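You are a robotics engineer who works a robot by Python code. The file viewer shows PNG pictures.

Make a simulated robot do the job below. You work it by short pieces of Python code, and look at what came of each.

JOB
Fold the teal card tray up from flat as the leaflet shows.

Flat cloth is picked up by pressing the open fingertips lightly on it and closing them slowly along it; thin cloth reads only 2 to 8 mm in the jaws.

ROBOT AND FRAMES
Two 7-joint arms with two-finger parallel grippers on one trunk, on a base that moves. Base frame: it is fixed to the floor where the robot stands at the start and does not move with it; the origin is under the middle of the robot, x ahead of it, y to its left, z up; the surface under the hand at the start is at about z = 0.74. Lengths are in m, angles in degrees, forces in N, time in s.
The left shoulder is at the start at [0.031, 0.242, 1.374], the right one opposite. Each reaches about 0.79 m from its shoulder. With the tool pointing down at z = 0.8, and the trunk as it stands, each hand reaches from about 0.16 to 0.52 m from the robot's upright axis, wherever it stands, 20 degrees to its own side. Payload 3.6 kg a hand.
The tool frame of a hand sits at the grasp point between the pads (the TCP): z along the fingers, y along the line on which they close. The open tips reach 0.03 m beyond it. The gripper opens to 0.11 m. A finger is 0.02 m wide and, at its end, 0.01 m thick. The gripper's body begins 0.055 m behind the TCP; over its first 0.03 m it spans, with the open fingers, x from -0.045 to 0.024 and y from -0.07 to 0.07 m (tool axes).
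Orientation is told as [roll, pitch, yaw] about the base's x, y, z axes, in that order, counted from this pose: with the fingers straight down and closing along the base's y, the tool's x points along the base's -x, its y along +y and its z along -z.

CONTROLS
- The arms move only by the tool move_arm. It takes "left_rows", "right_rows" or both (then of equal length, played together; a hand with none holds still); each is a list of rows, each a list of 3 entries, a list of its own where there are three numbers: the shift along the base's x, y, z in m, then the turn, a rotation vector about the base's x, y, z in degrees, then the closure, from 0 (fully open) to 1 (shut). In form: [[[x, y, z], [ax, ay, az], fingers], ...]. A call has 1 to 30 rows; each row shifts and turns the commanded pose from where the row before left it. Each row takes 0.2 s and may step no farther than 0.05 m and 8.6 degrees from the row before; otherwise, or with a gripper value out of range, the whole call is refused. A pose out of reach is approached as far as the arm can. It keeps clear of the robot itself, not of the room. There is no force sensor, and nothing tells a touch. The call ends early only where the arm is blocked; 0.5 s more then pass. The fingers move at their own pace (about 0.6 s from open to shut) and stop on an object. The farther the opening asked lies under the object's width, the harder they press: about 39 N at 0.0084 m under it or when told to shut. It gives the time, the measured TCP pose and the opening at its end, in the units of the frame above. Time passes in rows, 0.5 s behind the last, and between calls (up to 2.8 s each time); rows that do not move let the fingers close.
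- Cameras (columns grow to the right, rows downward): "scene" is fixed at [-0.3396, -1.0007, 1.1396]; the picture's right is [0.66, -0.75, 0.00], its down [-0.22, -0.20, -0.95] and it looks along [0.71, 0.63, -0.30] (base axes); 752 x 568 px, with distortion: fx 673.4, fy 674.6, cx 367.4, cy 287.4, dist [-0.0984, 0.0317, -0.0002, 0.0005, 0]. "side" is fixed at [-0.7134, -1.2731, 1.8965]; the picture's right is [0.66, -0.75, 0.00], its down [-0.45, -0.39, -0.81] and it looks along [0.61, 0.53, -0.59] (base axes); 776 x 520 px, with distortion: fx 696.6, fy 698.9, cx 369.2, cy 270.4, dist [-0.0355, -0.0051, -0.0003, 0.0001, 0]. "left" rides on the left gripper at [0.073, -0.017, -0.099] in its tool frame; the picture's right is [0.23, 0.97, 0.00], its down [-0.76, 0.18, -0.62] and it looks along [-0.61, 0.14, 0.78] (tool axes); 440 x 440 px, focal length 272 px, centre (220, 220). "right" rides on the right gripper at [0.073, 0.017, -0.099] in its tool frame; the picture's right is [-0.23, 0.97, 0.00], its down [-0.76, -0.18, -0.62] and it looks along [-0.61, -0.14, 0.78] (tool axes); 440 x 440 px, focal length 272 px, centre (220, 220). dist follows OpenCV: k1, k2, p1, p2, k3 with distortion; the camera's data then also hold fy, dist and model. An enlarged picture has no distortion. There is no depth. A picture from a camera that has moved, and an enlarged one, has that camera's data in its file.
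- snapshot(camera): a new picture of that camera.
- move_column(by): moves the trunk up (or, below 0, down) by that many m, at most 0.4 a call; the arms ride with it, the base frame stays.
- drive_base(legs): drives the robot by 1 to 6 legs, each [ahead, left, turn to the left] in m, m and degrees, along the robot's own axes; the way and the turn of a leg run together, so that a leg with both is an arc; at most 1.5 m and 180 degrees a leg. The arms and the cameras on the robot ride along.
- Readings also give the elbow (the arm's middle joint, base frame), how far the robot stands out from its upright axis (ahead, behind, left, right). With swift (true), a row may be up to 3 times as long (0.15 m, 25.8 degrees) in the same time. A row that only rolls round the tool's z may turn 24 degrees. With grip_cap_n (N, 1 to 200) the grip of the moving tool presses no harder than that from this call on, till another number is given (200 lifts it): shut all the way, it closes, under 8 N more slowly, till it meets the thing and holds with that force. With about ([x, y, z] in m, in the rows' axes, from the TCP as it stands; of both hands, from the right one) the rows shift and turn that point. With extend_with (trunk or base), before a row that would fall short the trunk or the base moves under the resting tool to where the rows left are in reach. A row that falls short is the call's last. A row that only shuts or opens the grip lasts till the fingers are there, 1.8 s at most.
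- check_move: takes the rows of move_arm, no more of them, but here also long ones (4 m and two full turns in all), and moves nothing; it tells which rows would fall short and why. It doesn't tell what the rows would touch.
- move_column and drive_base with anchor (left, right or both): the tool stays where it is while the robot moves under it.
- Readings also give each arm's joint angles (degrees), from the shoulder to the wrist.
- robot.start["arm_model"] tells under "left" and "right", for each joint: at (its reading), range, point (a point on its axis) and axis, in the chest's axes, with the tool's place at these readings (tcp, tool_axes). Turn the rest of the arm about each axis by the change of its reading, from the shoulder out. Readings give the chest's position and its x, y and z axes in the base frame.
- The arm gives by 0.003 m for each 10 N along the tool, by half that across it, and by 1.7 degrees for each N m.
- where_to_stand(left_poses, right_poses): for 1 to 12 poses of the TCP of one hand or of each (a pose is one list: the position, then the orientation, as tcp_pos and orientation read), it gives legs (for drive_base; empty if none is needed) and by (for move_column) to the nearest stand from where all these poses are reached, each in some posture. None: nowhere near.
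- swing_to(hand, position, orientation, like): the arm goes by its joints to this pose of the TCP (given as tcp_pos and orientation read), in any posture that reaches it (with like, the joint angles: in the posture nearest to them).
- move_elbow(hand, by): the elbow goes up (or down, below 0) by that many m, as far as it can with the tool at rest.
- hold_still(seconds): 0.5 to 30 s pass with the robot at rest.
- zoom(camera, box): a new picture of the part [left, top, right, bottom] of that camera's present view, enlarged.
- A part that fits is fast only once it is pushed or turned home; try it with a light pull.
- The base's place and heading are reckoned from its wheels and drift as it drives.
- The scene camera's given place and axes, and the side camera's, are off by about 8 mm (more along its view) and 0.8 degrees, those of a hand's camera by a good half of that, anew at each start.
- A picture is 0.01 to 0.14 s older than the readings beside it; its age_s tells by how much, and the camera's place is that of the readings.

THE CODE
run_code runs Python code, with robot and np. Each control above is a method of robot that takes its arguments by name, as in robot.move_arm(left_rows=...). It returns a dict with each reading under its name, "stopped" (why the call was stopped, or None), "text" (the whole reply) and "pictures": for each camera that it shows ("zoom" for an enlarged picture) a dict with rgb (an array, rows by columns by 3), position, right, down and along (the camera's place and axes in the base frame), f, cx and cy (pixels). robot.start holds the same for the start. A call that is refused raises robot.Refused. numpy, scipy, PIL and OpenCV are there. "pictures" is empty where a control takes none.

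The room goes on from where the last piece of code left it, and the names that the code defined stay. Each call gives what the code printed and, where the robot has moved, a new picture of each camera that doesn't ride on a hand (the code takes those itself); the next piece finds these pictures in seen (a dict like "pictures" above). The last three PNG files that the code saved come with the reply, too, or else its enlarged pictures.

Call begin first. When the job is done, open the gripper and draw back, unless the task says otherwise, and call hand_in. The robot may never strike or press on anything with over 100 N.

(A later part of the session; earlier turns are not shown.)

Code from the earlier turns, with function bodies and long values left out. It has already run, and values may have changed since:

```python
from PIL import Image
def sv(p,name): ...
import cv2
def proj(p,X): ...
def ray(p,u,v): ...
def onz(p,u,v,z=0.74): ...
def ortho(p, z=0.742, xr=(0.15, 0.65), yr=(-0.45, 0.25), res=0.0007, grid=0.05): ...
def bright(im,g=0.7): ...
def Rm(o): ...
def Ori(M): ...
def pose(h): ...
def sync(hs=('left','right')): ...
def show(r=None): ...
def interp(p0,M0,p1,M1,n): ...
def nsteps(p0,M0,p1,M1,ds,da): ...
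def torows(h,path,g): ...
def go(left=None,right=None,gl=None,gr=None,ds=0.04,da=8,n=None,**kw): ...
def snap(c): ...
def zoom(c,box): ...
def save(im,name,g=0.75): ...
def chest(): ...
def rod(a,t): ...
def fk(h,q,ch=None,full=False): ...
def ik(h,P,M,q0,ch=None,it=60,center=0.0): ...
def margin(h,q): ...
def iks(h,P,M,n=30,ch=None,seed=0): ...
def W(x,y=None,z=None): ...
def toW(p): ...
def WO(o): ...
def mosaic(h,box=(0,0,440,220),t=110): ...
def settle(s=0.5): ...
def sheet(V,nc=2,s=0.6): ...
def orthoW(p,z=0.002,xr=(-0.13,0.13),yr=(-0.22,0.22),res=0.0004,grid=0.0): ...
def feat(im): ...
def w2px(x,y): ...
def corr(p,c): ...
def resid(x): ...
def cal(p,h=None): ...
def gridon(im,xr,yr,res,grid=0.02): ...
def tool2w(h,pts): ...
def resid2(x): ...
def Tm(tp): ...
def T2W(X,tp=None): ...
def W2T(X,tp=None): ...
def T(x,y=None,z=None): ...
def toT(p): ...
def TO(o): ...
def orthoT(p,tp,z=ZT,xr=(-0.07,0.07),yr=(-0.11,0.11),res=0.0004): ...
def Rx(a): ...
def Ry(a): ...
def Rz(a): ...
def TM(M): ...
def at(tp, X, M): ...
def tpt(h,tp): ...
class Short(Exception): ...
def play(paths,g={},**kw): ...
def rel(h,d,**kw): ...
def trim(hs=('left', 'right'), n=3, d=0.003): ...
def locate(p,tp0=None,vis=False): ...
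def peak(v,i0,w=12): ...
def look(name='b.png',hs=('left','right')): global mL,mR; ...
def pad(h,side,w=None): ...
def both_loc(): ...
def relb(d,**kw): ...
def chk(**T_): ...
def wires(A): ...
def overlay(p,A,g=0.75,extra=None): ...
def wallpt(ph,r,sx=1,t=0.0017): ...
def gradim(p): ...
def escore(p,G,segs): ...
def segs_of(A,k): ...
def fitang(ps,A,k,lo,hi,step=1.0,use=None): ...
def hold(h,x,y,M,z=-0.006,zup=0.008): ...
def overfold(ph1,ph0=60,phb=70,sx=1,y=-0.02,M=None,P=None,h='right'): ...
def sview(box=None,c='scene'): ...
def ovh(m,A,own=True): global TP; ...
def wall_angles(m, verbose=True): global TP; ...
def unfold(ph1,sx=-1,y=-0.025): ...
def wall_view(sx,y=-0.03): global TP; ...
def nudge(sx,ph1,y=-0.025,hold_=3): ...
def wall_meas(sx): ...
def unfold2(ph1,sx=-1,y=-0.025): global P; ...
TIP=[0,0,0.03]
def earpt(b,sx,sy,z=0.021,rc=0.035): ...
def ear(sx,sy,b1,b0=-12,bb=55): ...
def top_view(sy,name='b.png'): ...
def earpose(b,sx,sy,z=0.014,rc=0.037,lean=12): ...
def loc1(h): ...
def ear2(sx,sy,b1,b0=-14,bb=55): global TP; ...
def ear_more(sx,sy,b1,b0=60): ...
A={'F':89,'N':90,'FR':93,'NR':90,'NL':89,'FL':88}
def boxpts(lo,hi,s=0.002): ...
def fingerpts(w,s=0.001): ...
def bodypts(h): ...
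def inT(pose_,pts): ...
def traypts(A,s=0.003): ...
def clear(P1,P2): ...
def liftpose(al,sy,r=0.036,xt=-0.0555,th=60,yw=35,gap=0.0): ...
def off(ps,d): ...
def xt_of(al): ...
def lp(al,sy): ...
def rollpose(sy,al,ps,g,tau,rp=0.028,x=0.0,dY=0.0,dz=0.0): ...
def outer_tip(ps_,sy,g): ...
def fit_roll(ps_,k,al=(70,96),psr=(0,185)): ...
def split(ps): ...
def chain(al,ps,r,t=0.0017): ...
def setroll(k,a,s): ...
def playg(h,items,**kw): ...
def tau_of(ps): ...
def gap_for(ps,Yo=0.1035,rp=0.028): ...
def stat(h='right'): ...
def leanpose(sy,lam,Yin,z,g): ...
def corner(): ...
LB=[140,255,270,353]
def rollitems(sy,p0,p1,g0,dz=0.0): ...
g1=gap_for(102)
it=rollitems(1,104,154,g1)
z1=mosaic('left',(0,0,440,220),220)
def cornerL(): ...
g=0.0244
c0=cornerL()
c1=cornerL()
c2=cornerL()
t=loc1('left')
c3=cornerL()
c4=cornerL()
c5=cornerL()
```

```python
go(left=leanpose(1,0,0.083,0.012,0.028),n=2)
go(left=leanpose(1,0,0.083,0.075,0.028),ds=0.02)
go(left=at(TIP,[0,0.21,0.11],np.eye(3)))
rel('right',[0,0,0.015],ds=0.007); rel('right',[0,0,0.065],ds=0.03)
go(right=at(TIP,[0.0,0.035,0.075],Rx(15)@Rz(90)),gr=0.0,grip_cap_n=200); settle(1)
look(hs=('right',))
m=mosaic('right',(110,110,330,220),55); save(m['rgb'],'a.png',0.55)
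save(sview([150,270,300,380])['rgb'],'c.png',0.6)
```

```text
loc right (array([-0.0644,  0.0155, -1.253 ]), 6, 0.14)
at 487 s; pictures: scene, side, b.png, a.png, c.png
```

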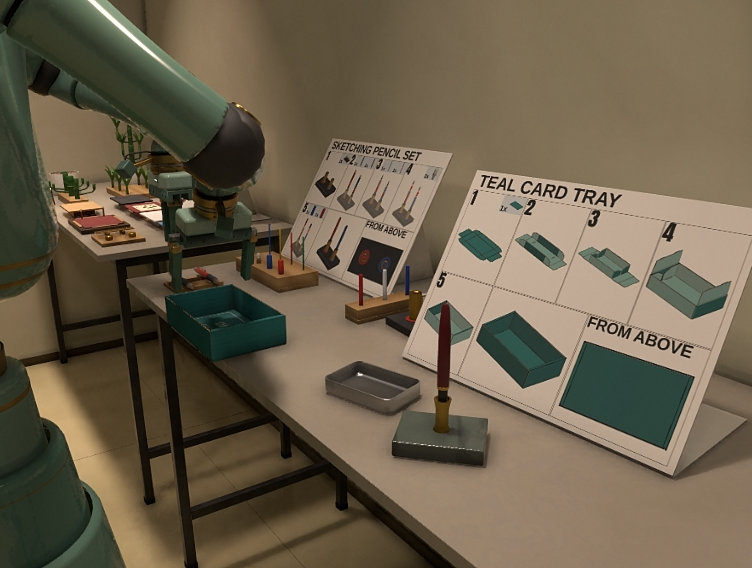

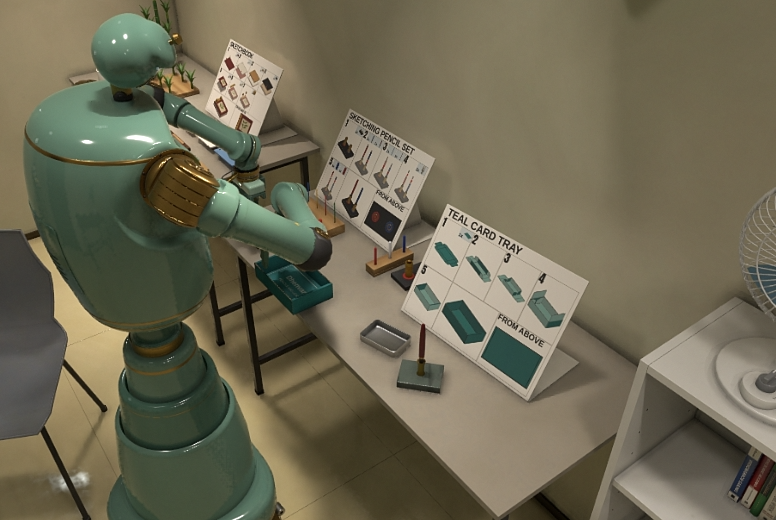

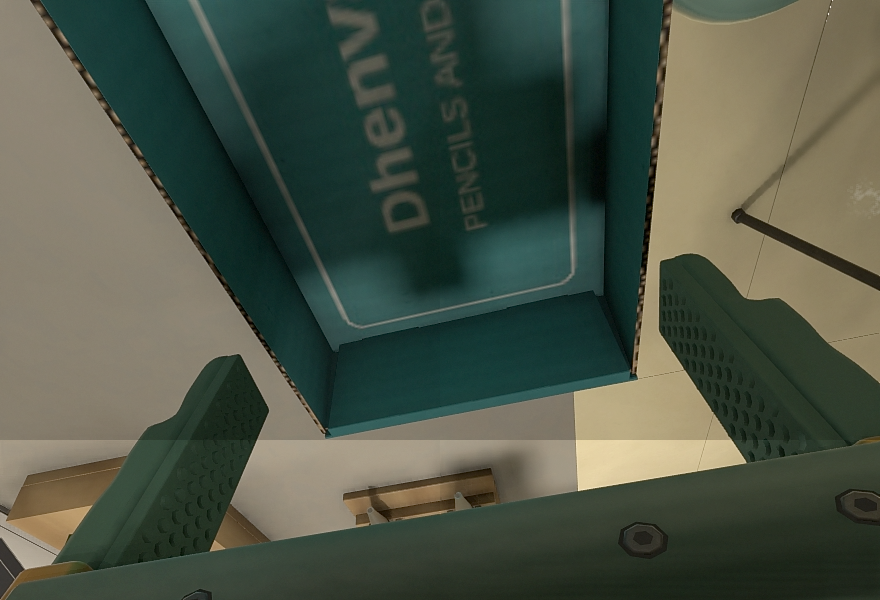

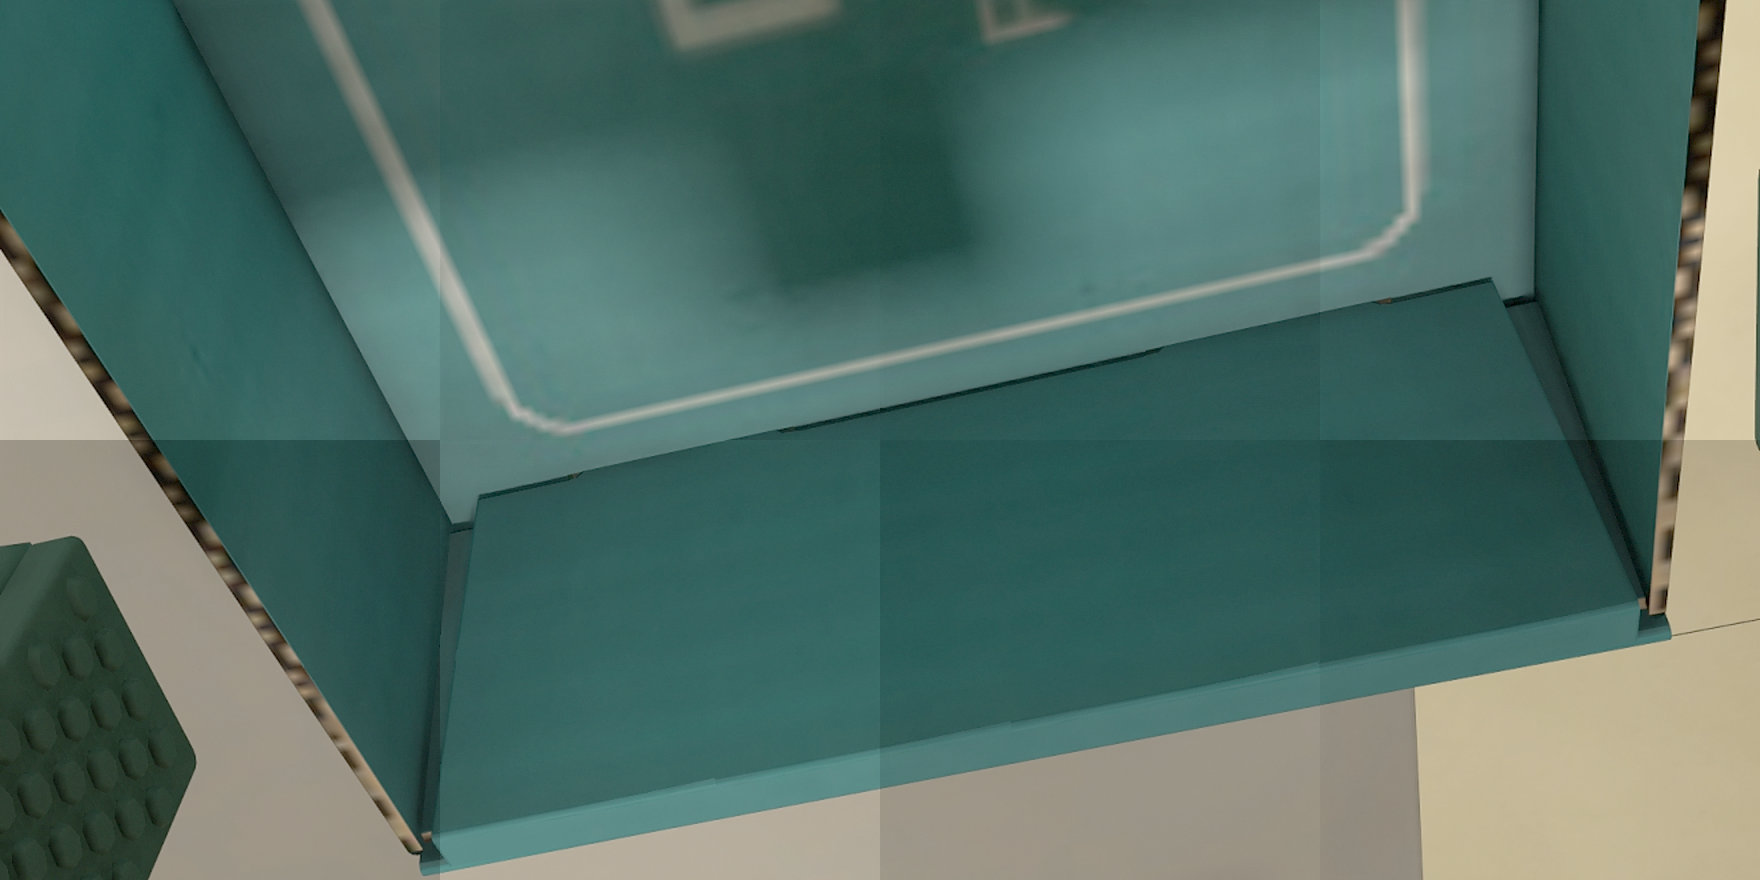

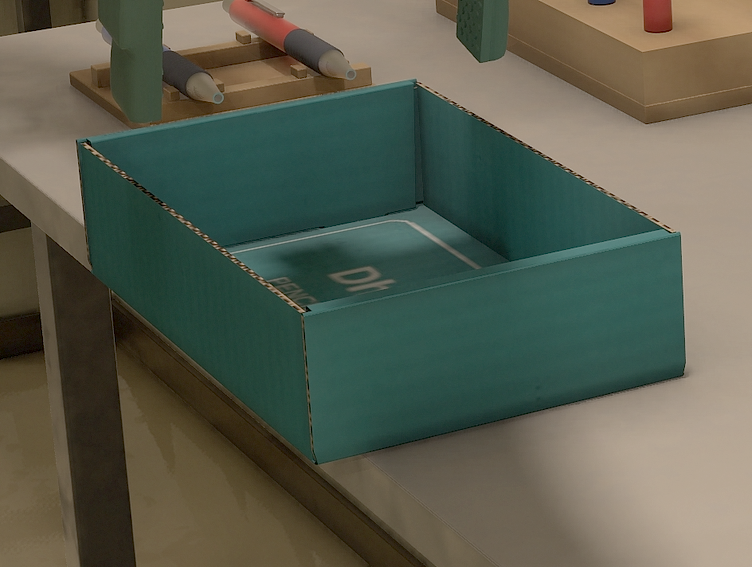

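```python
TP=np.array([-0.0662,0.0155,-1.4])
PL=pad('left',-1,0.05); PR=pad('right',1,0.05); gq=1-0.05/0.11
def pushpose(x,z): return dict(left=at(PL,[x,0.068,z],Rz(-90)),right=at(PR,[x,-0.068,z],Rz(90)))
go(right=at(PR,[-0.074,-0.068,0.08],Rz(90)),gr=gq)
go(left=at(PL,[-0.074,0.12,0.10],Rz(-90)),gl=gq,grip_cap_n=200)
go(**pushpose(-0.074,0.075))
chk(**pushpose(0.003,0.018))
go(**pushpose(-0.072,0.018),ds=0.02)
go(**pushpose(-0.058,0.018),ds=0.003)
go(**pushpose(0.003,0.018),ds=0.005)
go(**pushpose(-0.009,0.018),ds=0.006)
go(**pushpose(-0.009,0.085),ds=0.025)
TP=np.array([0.0,0.014,-1.4])
go(left=at(TIP,[0.0,0.075,0.10],Rz(-90)),right=at(TIP,[0.0,-0.075,0.10],Rz(90)),gl=0.0,gr=0.0)
look(); setroll('L',88,182); a=sview([160,255,340,390]); Image.fromarray(overlay(a,A)).save('a.png')
```

```text
every row is in reach
loc left (array([-0.001 ,  0.0136, -0.8174]), 10, 0.1)
loc right (array([ 0.0018,  0.013 , -0.6648]), 10, 0.14)
at 501 s; pictures: scene, side, b.png, a.png
```

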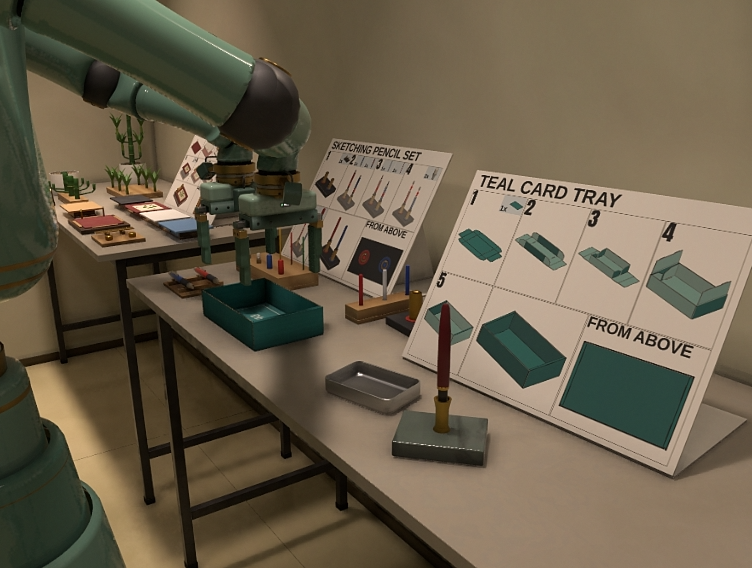

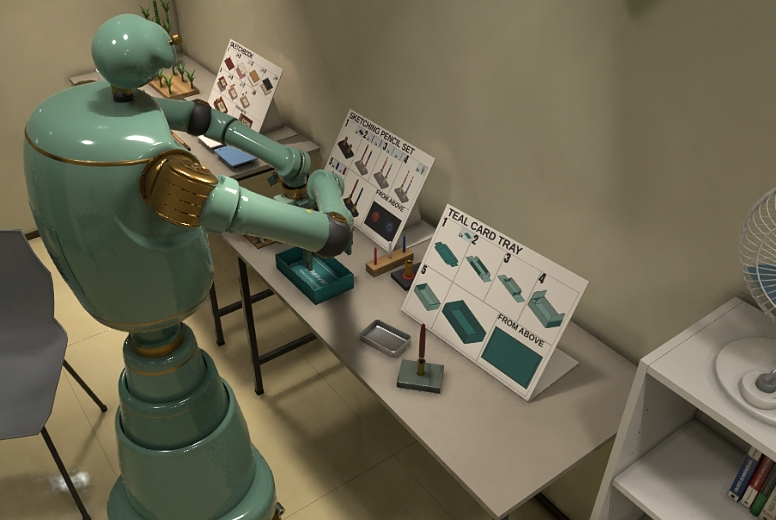

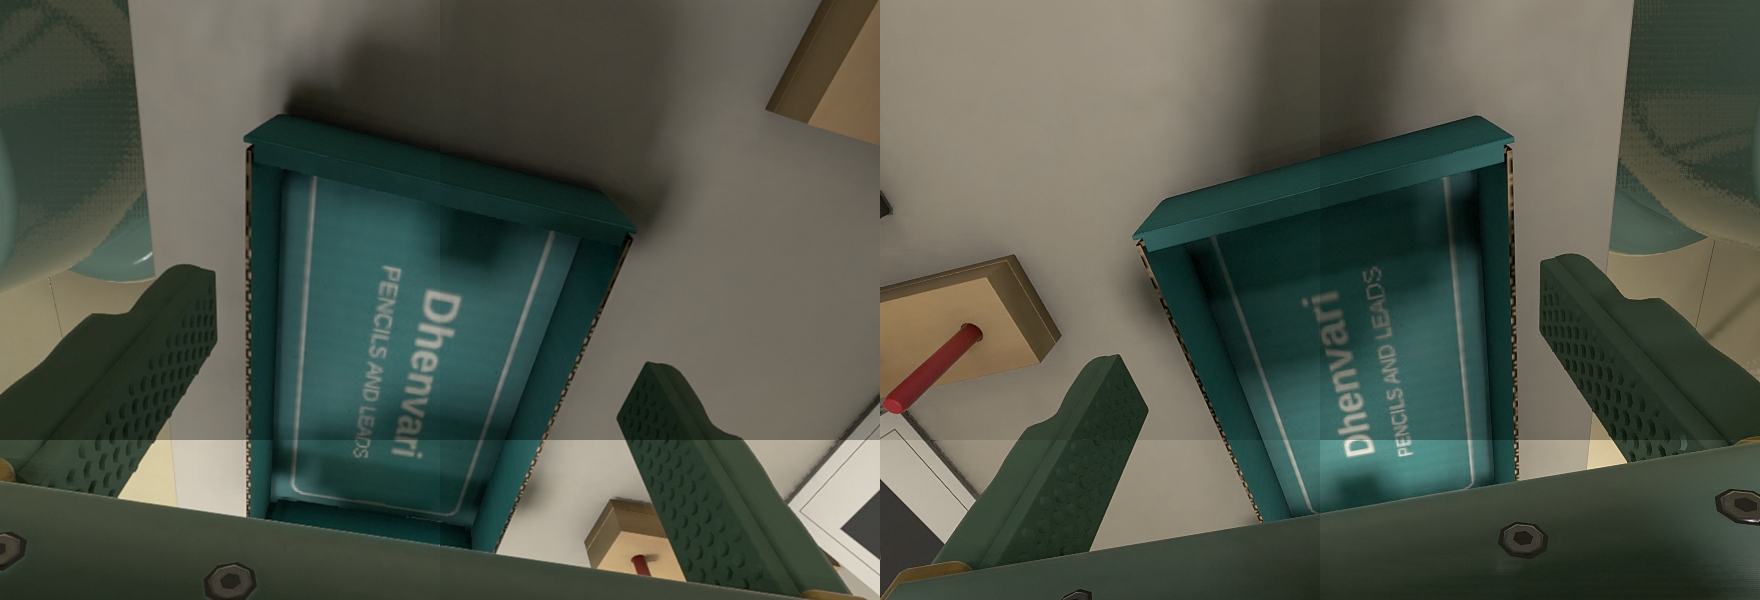

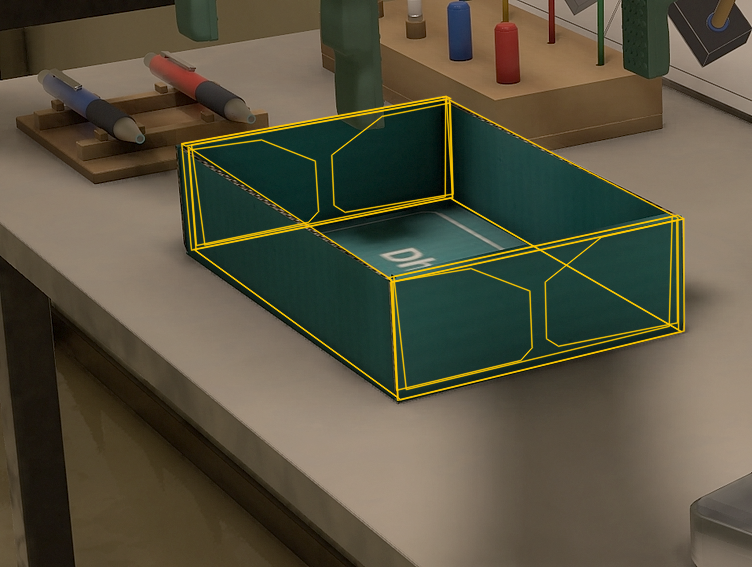

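```python
TP=np.array([0.0004,0.0135,-0.75])
def tabs(h):
    return mosaic(h,(110,130,330,185),55)['rgb']
go(right=at(TIP,[0.0,-0.15,0.09],Rx(12)@Rz(90)),gr=1.0)
go(left=at(TIP,[0.0,-0.0,0.075],Rx(-20)@Rz(-90)))
t0=tabs('left')
go(right=at(TIP,[0.0,-0.0885,0.07],Rz(90)))
go(right=at(TIP,[0.0,-0.0885,0.054],Rz(90)),ds=0.008)
for z in (0.051,0.049,0.047,0.046):
    go(right=at(TIP,[0.0,-0.0885,z],Rz(90)),n=2); stat('right')
t1=tabs('left')
go(right=at(TIP,[0.0,-0.0885,0.055],Rz(90)),ds=0.003); go(right=at(TIP,[0.0,-0.15,0.09],Rx(12)@Rz(90))); settle(1)
t2=tabs('left'); save(np.vstack([t0,t1,t2]),'a.png',0.5)
```

```text
w 0.0001 dev [ 0.8  0.5 -0.9] tip [ 0.0008 -0.0881  0.0501] [-0.1, 0.2, 77.0]
w 0.0001 dev [ 2.1  1.4 -0.1] tip [ 0.0021 -0.0871  0.0489] [-0.1, 0.2, 77.0]
w 0.0001 dev [2.2 2.  1.8] tip [ 0.0022 -0.0866  0.0488] [-0.1, 0.2, 77.0]
w 0.0001 dev [2.1 1.8 2.8] tip [ 0.0022 -0.0868  0.0488] [-0.2, 0.2, 77.0]
at 509 s; pictures: scene, side, a.png
```

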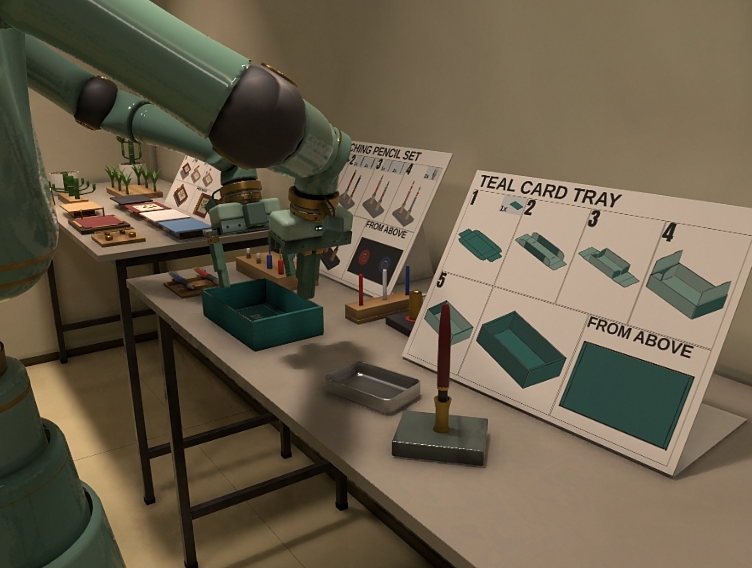

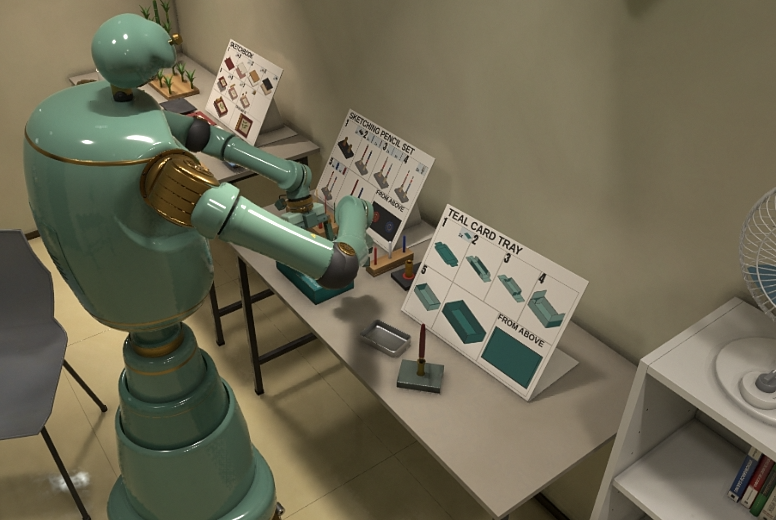

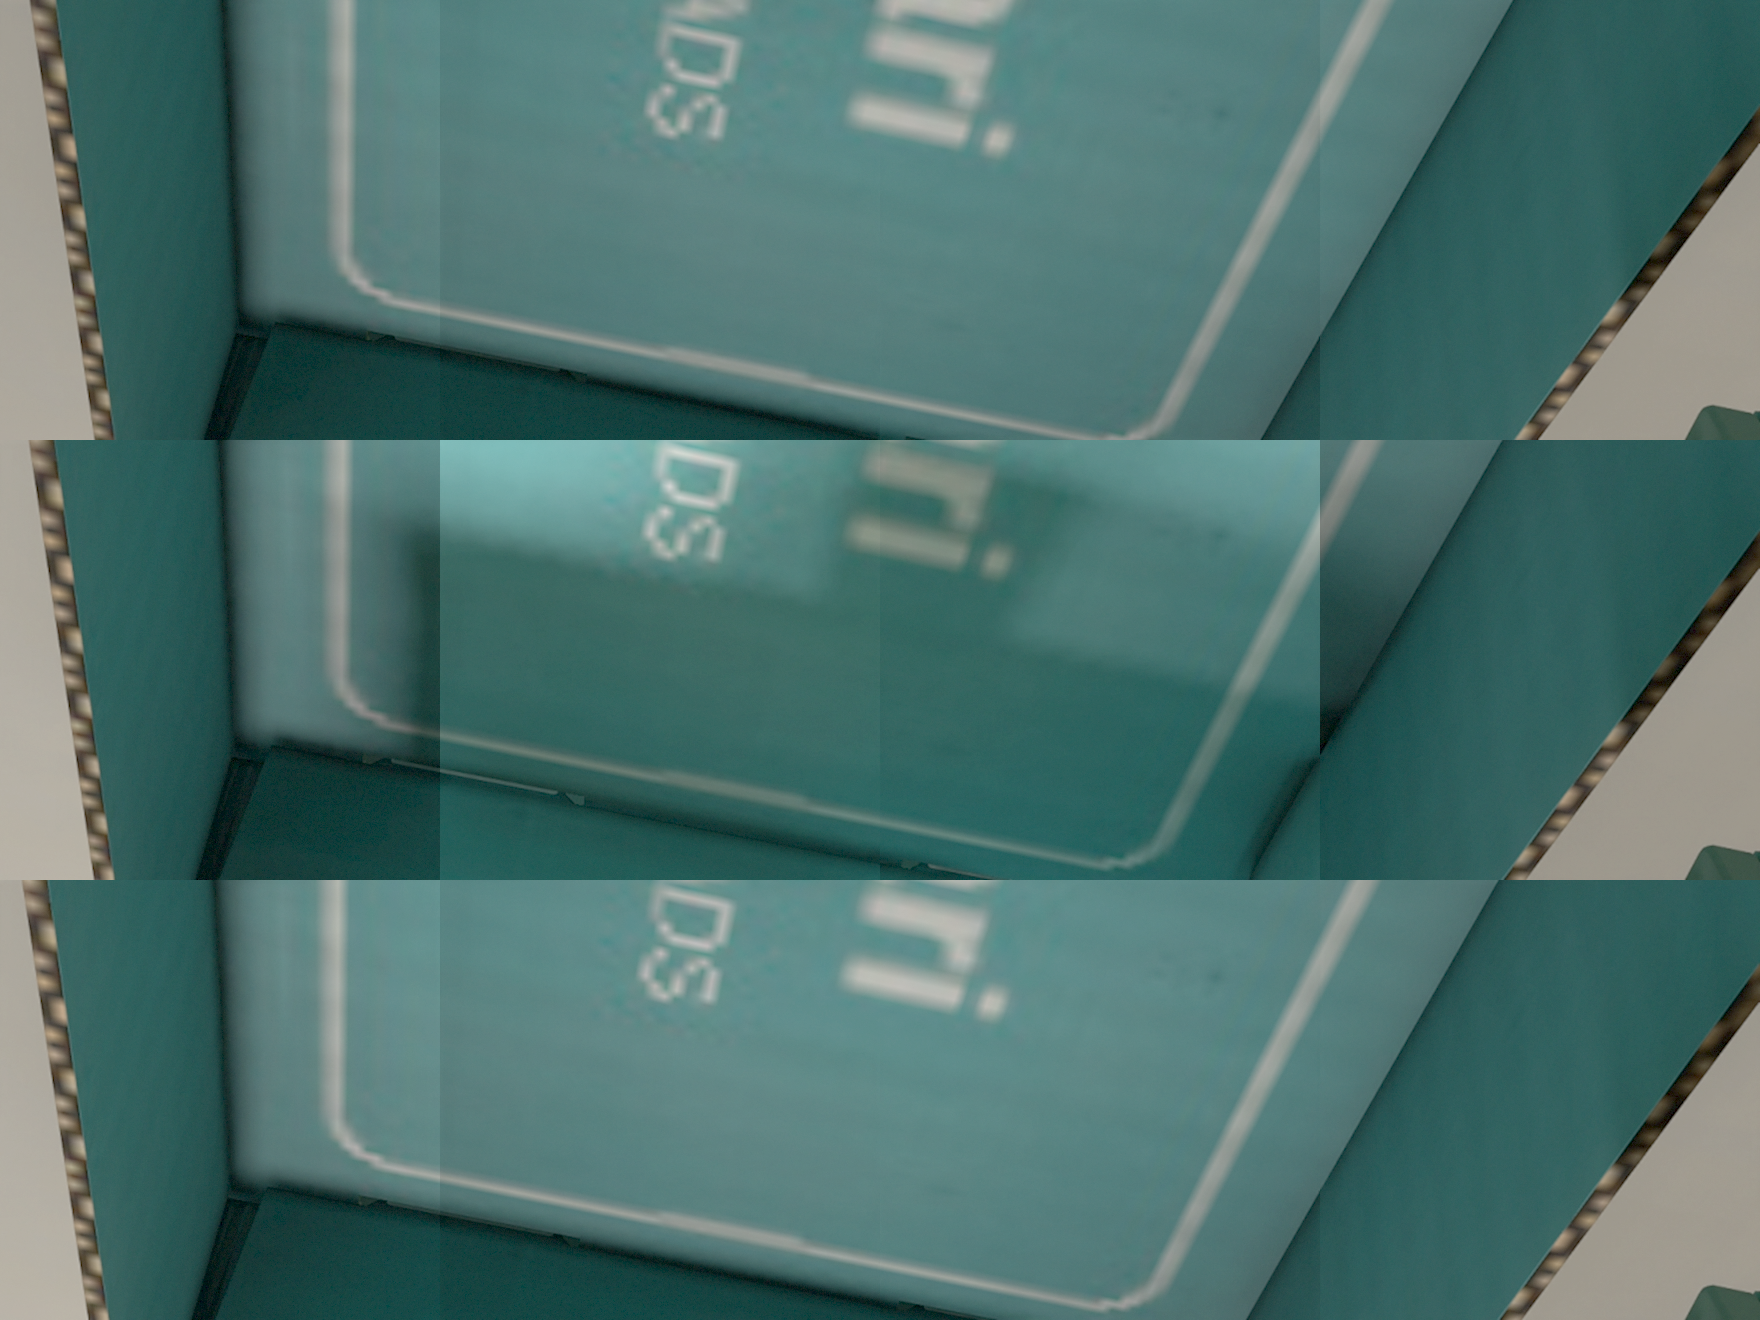

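```python
go(left=at(TIP,[0.0,0.2,0.12],Rz(-90)))
out=[]
for h,sy in (('right',-1),('left',1)):
    go(**{h:at(TIP,[0.017,sy*0.035,0.12],Rx(-sy*-8)@Rz(-90*sy))},**{'gl' if sy>0 else 'gr':0.0})
    m=mosaic(h,(0,0,440,220),110); p=cal(m); t=locate(p); print(h,t,toT(p['position'])); tp=t[0] if t[0] is not None else TP
    yr=(0.07,0.115) if sy>0 else (-0.115,-0.07)
    out.append(np.hstack([gridon(orthoT(p,tp,z=z,xr=(-0.075,0.075),yr=yr,res=0.0002),(-0.075,0.075),yr,0.0002,0.01) for z in (0.0485,0.0017)]))
    go(**{h:at(TIP,[0.0,sy*0.2,0.12],Rz(-90*sy))})
save(np.hstack(out[::-1]),'a.png',0.55)
```

```text
right (array([ 0.0023,  0.0132, -0.5912]), 10, 0.07) [ 0.00779379 -0.0844901   0.25710071]
left (array([-1.000e-04,  1.340e-02, -8.274e-01]), 10, 0.03) [0.00351452 0.08495343 0.25357178]
at 517 s; pictures: scene, side, a.png
```

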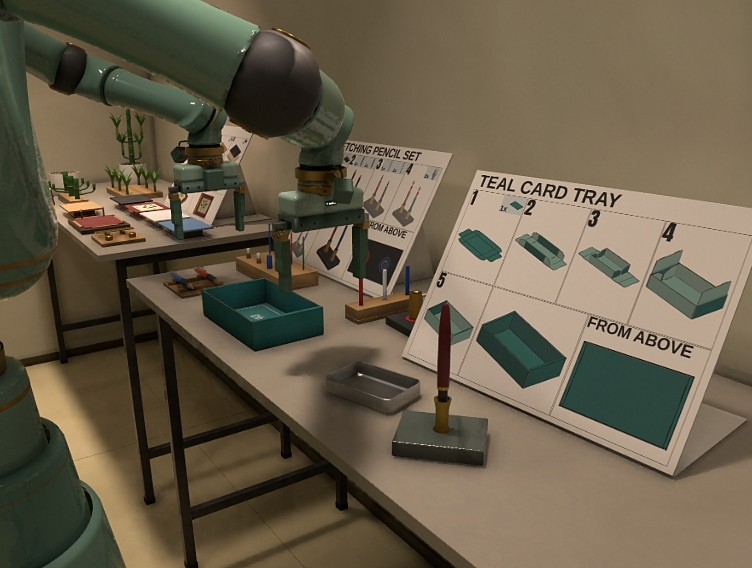

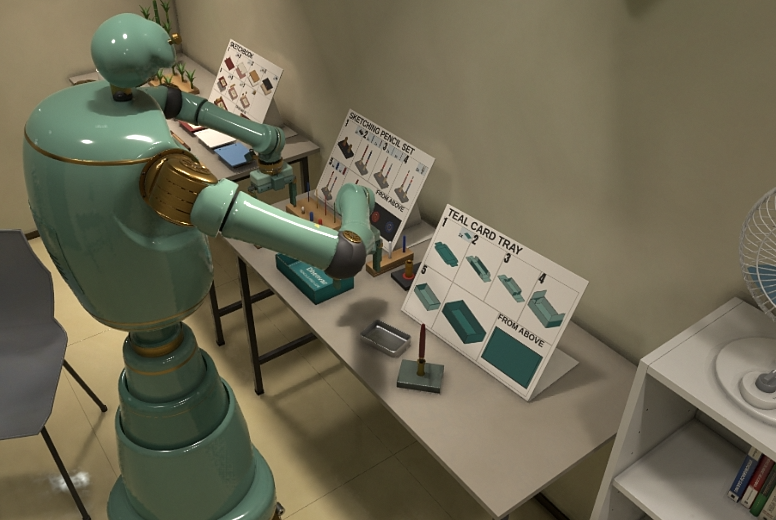

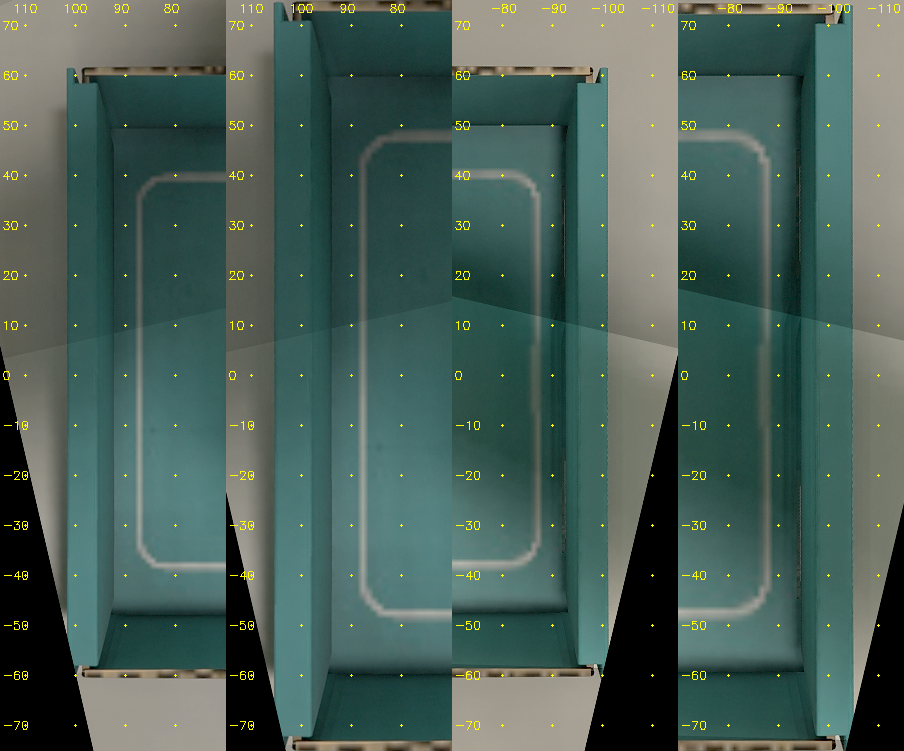

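```python
go(left=at(TIP,[-0.10,0.22,0.2],Rz(-45)),right=at(TIP,[-0.10,-0.22,0.2],Rz(45)),gl=0.0,gr=0.0)
b0=zoom('scene',[185,265,345,365])
settle(15); show()
b1=zoom('scene',[185,265,345,365]); save(b1['rgb'],'a.png',0.6)
print('tray change after wait',np.abs(cv2.GaussianBlur(b0['rgb'],(0,0),2).astype(float)-cv2.GaussianBlur(b1['rgb'],(0,0),2)).max())
now=snap('scene')['rgb']; st=robot.start['pictures']['scene']['rgb']
save(np.vstack([cv2.resize(x[130:480,120:752],None,fx=1.5,fy=1.5) for x in (st,now)]),'b.png')
for nm,(l,t,r_,b) in dict(pens=(165,268,225,292),block=(262,255,318,282),pegs=(347,285,410,322),dark=(388,295,420,335),tin=(325,360,420,412),pen=(392,385,490,462),leaflet=(470,180,740,330)).items():
    g=lambda im:cv2.cvtColor(im,cv2.COLOR_RGB2GRAY)
    c=cv2.matchTemplate(g(now)[t-8:b+8,l-8:r_+8],g(st)[t:b,l:r_],cv2.TM_CCOEFF_NORMED); _,mx,_,loc=cv2.minMaxLoc(c); print(nm,round(mx,2),np.array(loc)-8)
```

```text
left [0.2928 0.082  0.969 ] [ -0.2  -0.1 -58.2] w 0.1095 J [78.3, 57.0, -94.2, 124.2, 101.6, -96.1, 52.7] elb [0.23 0.36 1.22]
right [ 0.1915 -0.3447  0.9689] [-0.2  0.1 32.2] w 0.1099 J [68.6, 52.2, -83.2, 124.5, 102.7, -106.2, 60.5] elb [ 0.02 -0.58  1.18]
t 533.4 stopped None chest [-0.0827, -0.071, 1.2753]
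tray change after wait 3.0
pens 0.85 [0 0]
block 0.87 [0 0]
pegs 1.0 [0 0]
dark 1.0 [0 0]
tin 0.77 [0 0]
pen 1.0 [0 0]
leaflet 1.0 [0 0]
at 533 s; pictures: scene, side, a.png, b.png
```

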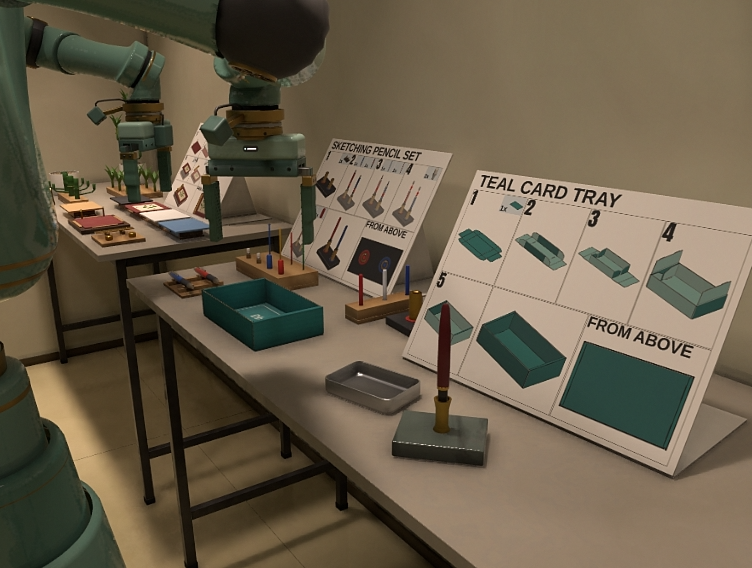

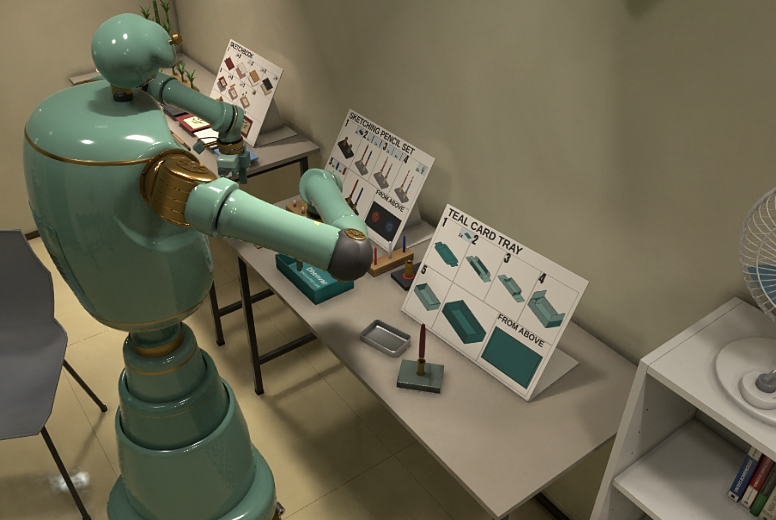

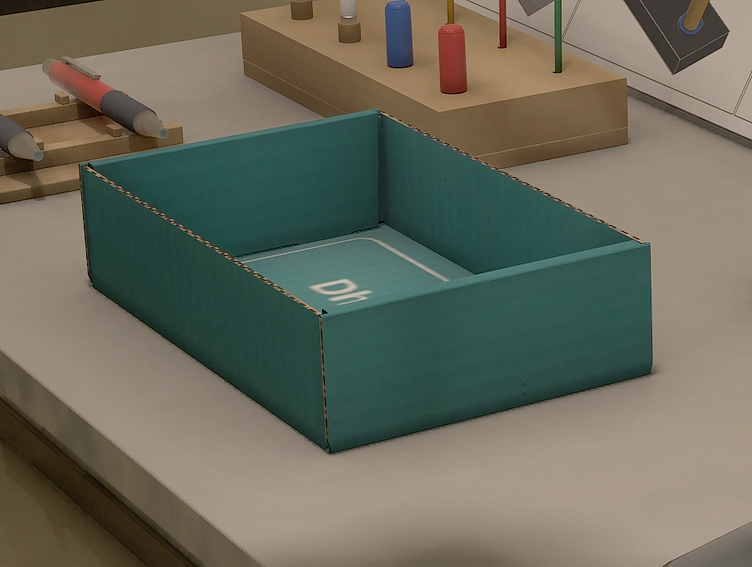

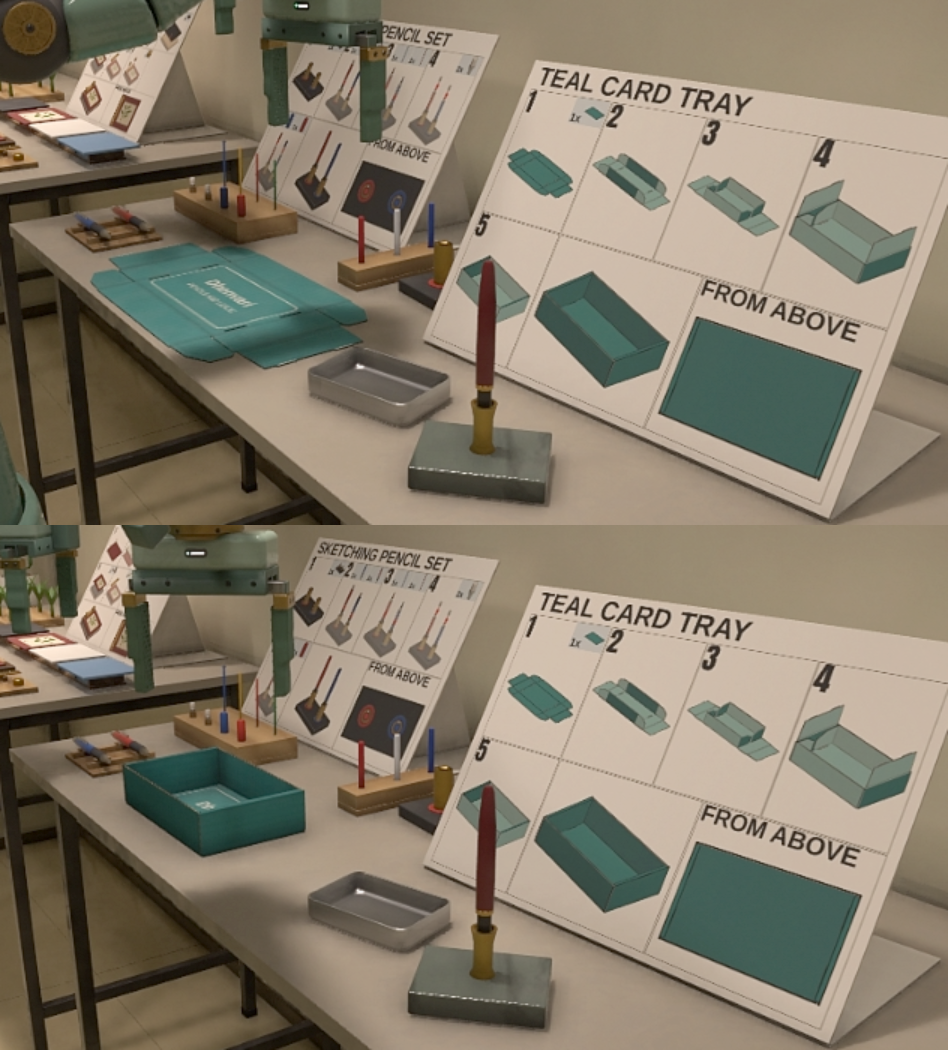

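Request:
hand_in()

```text
Handed in.
```

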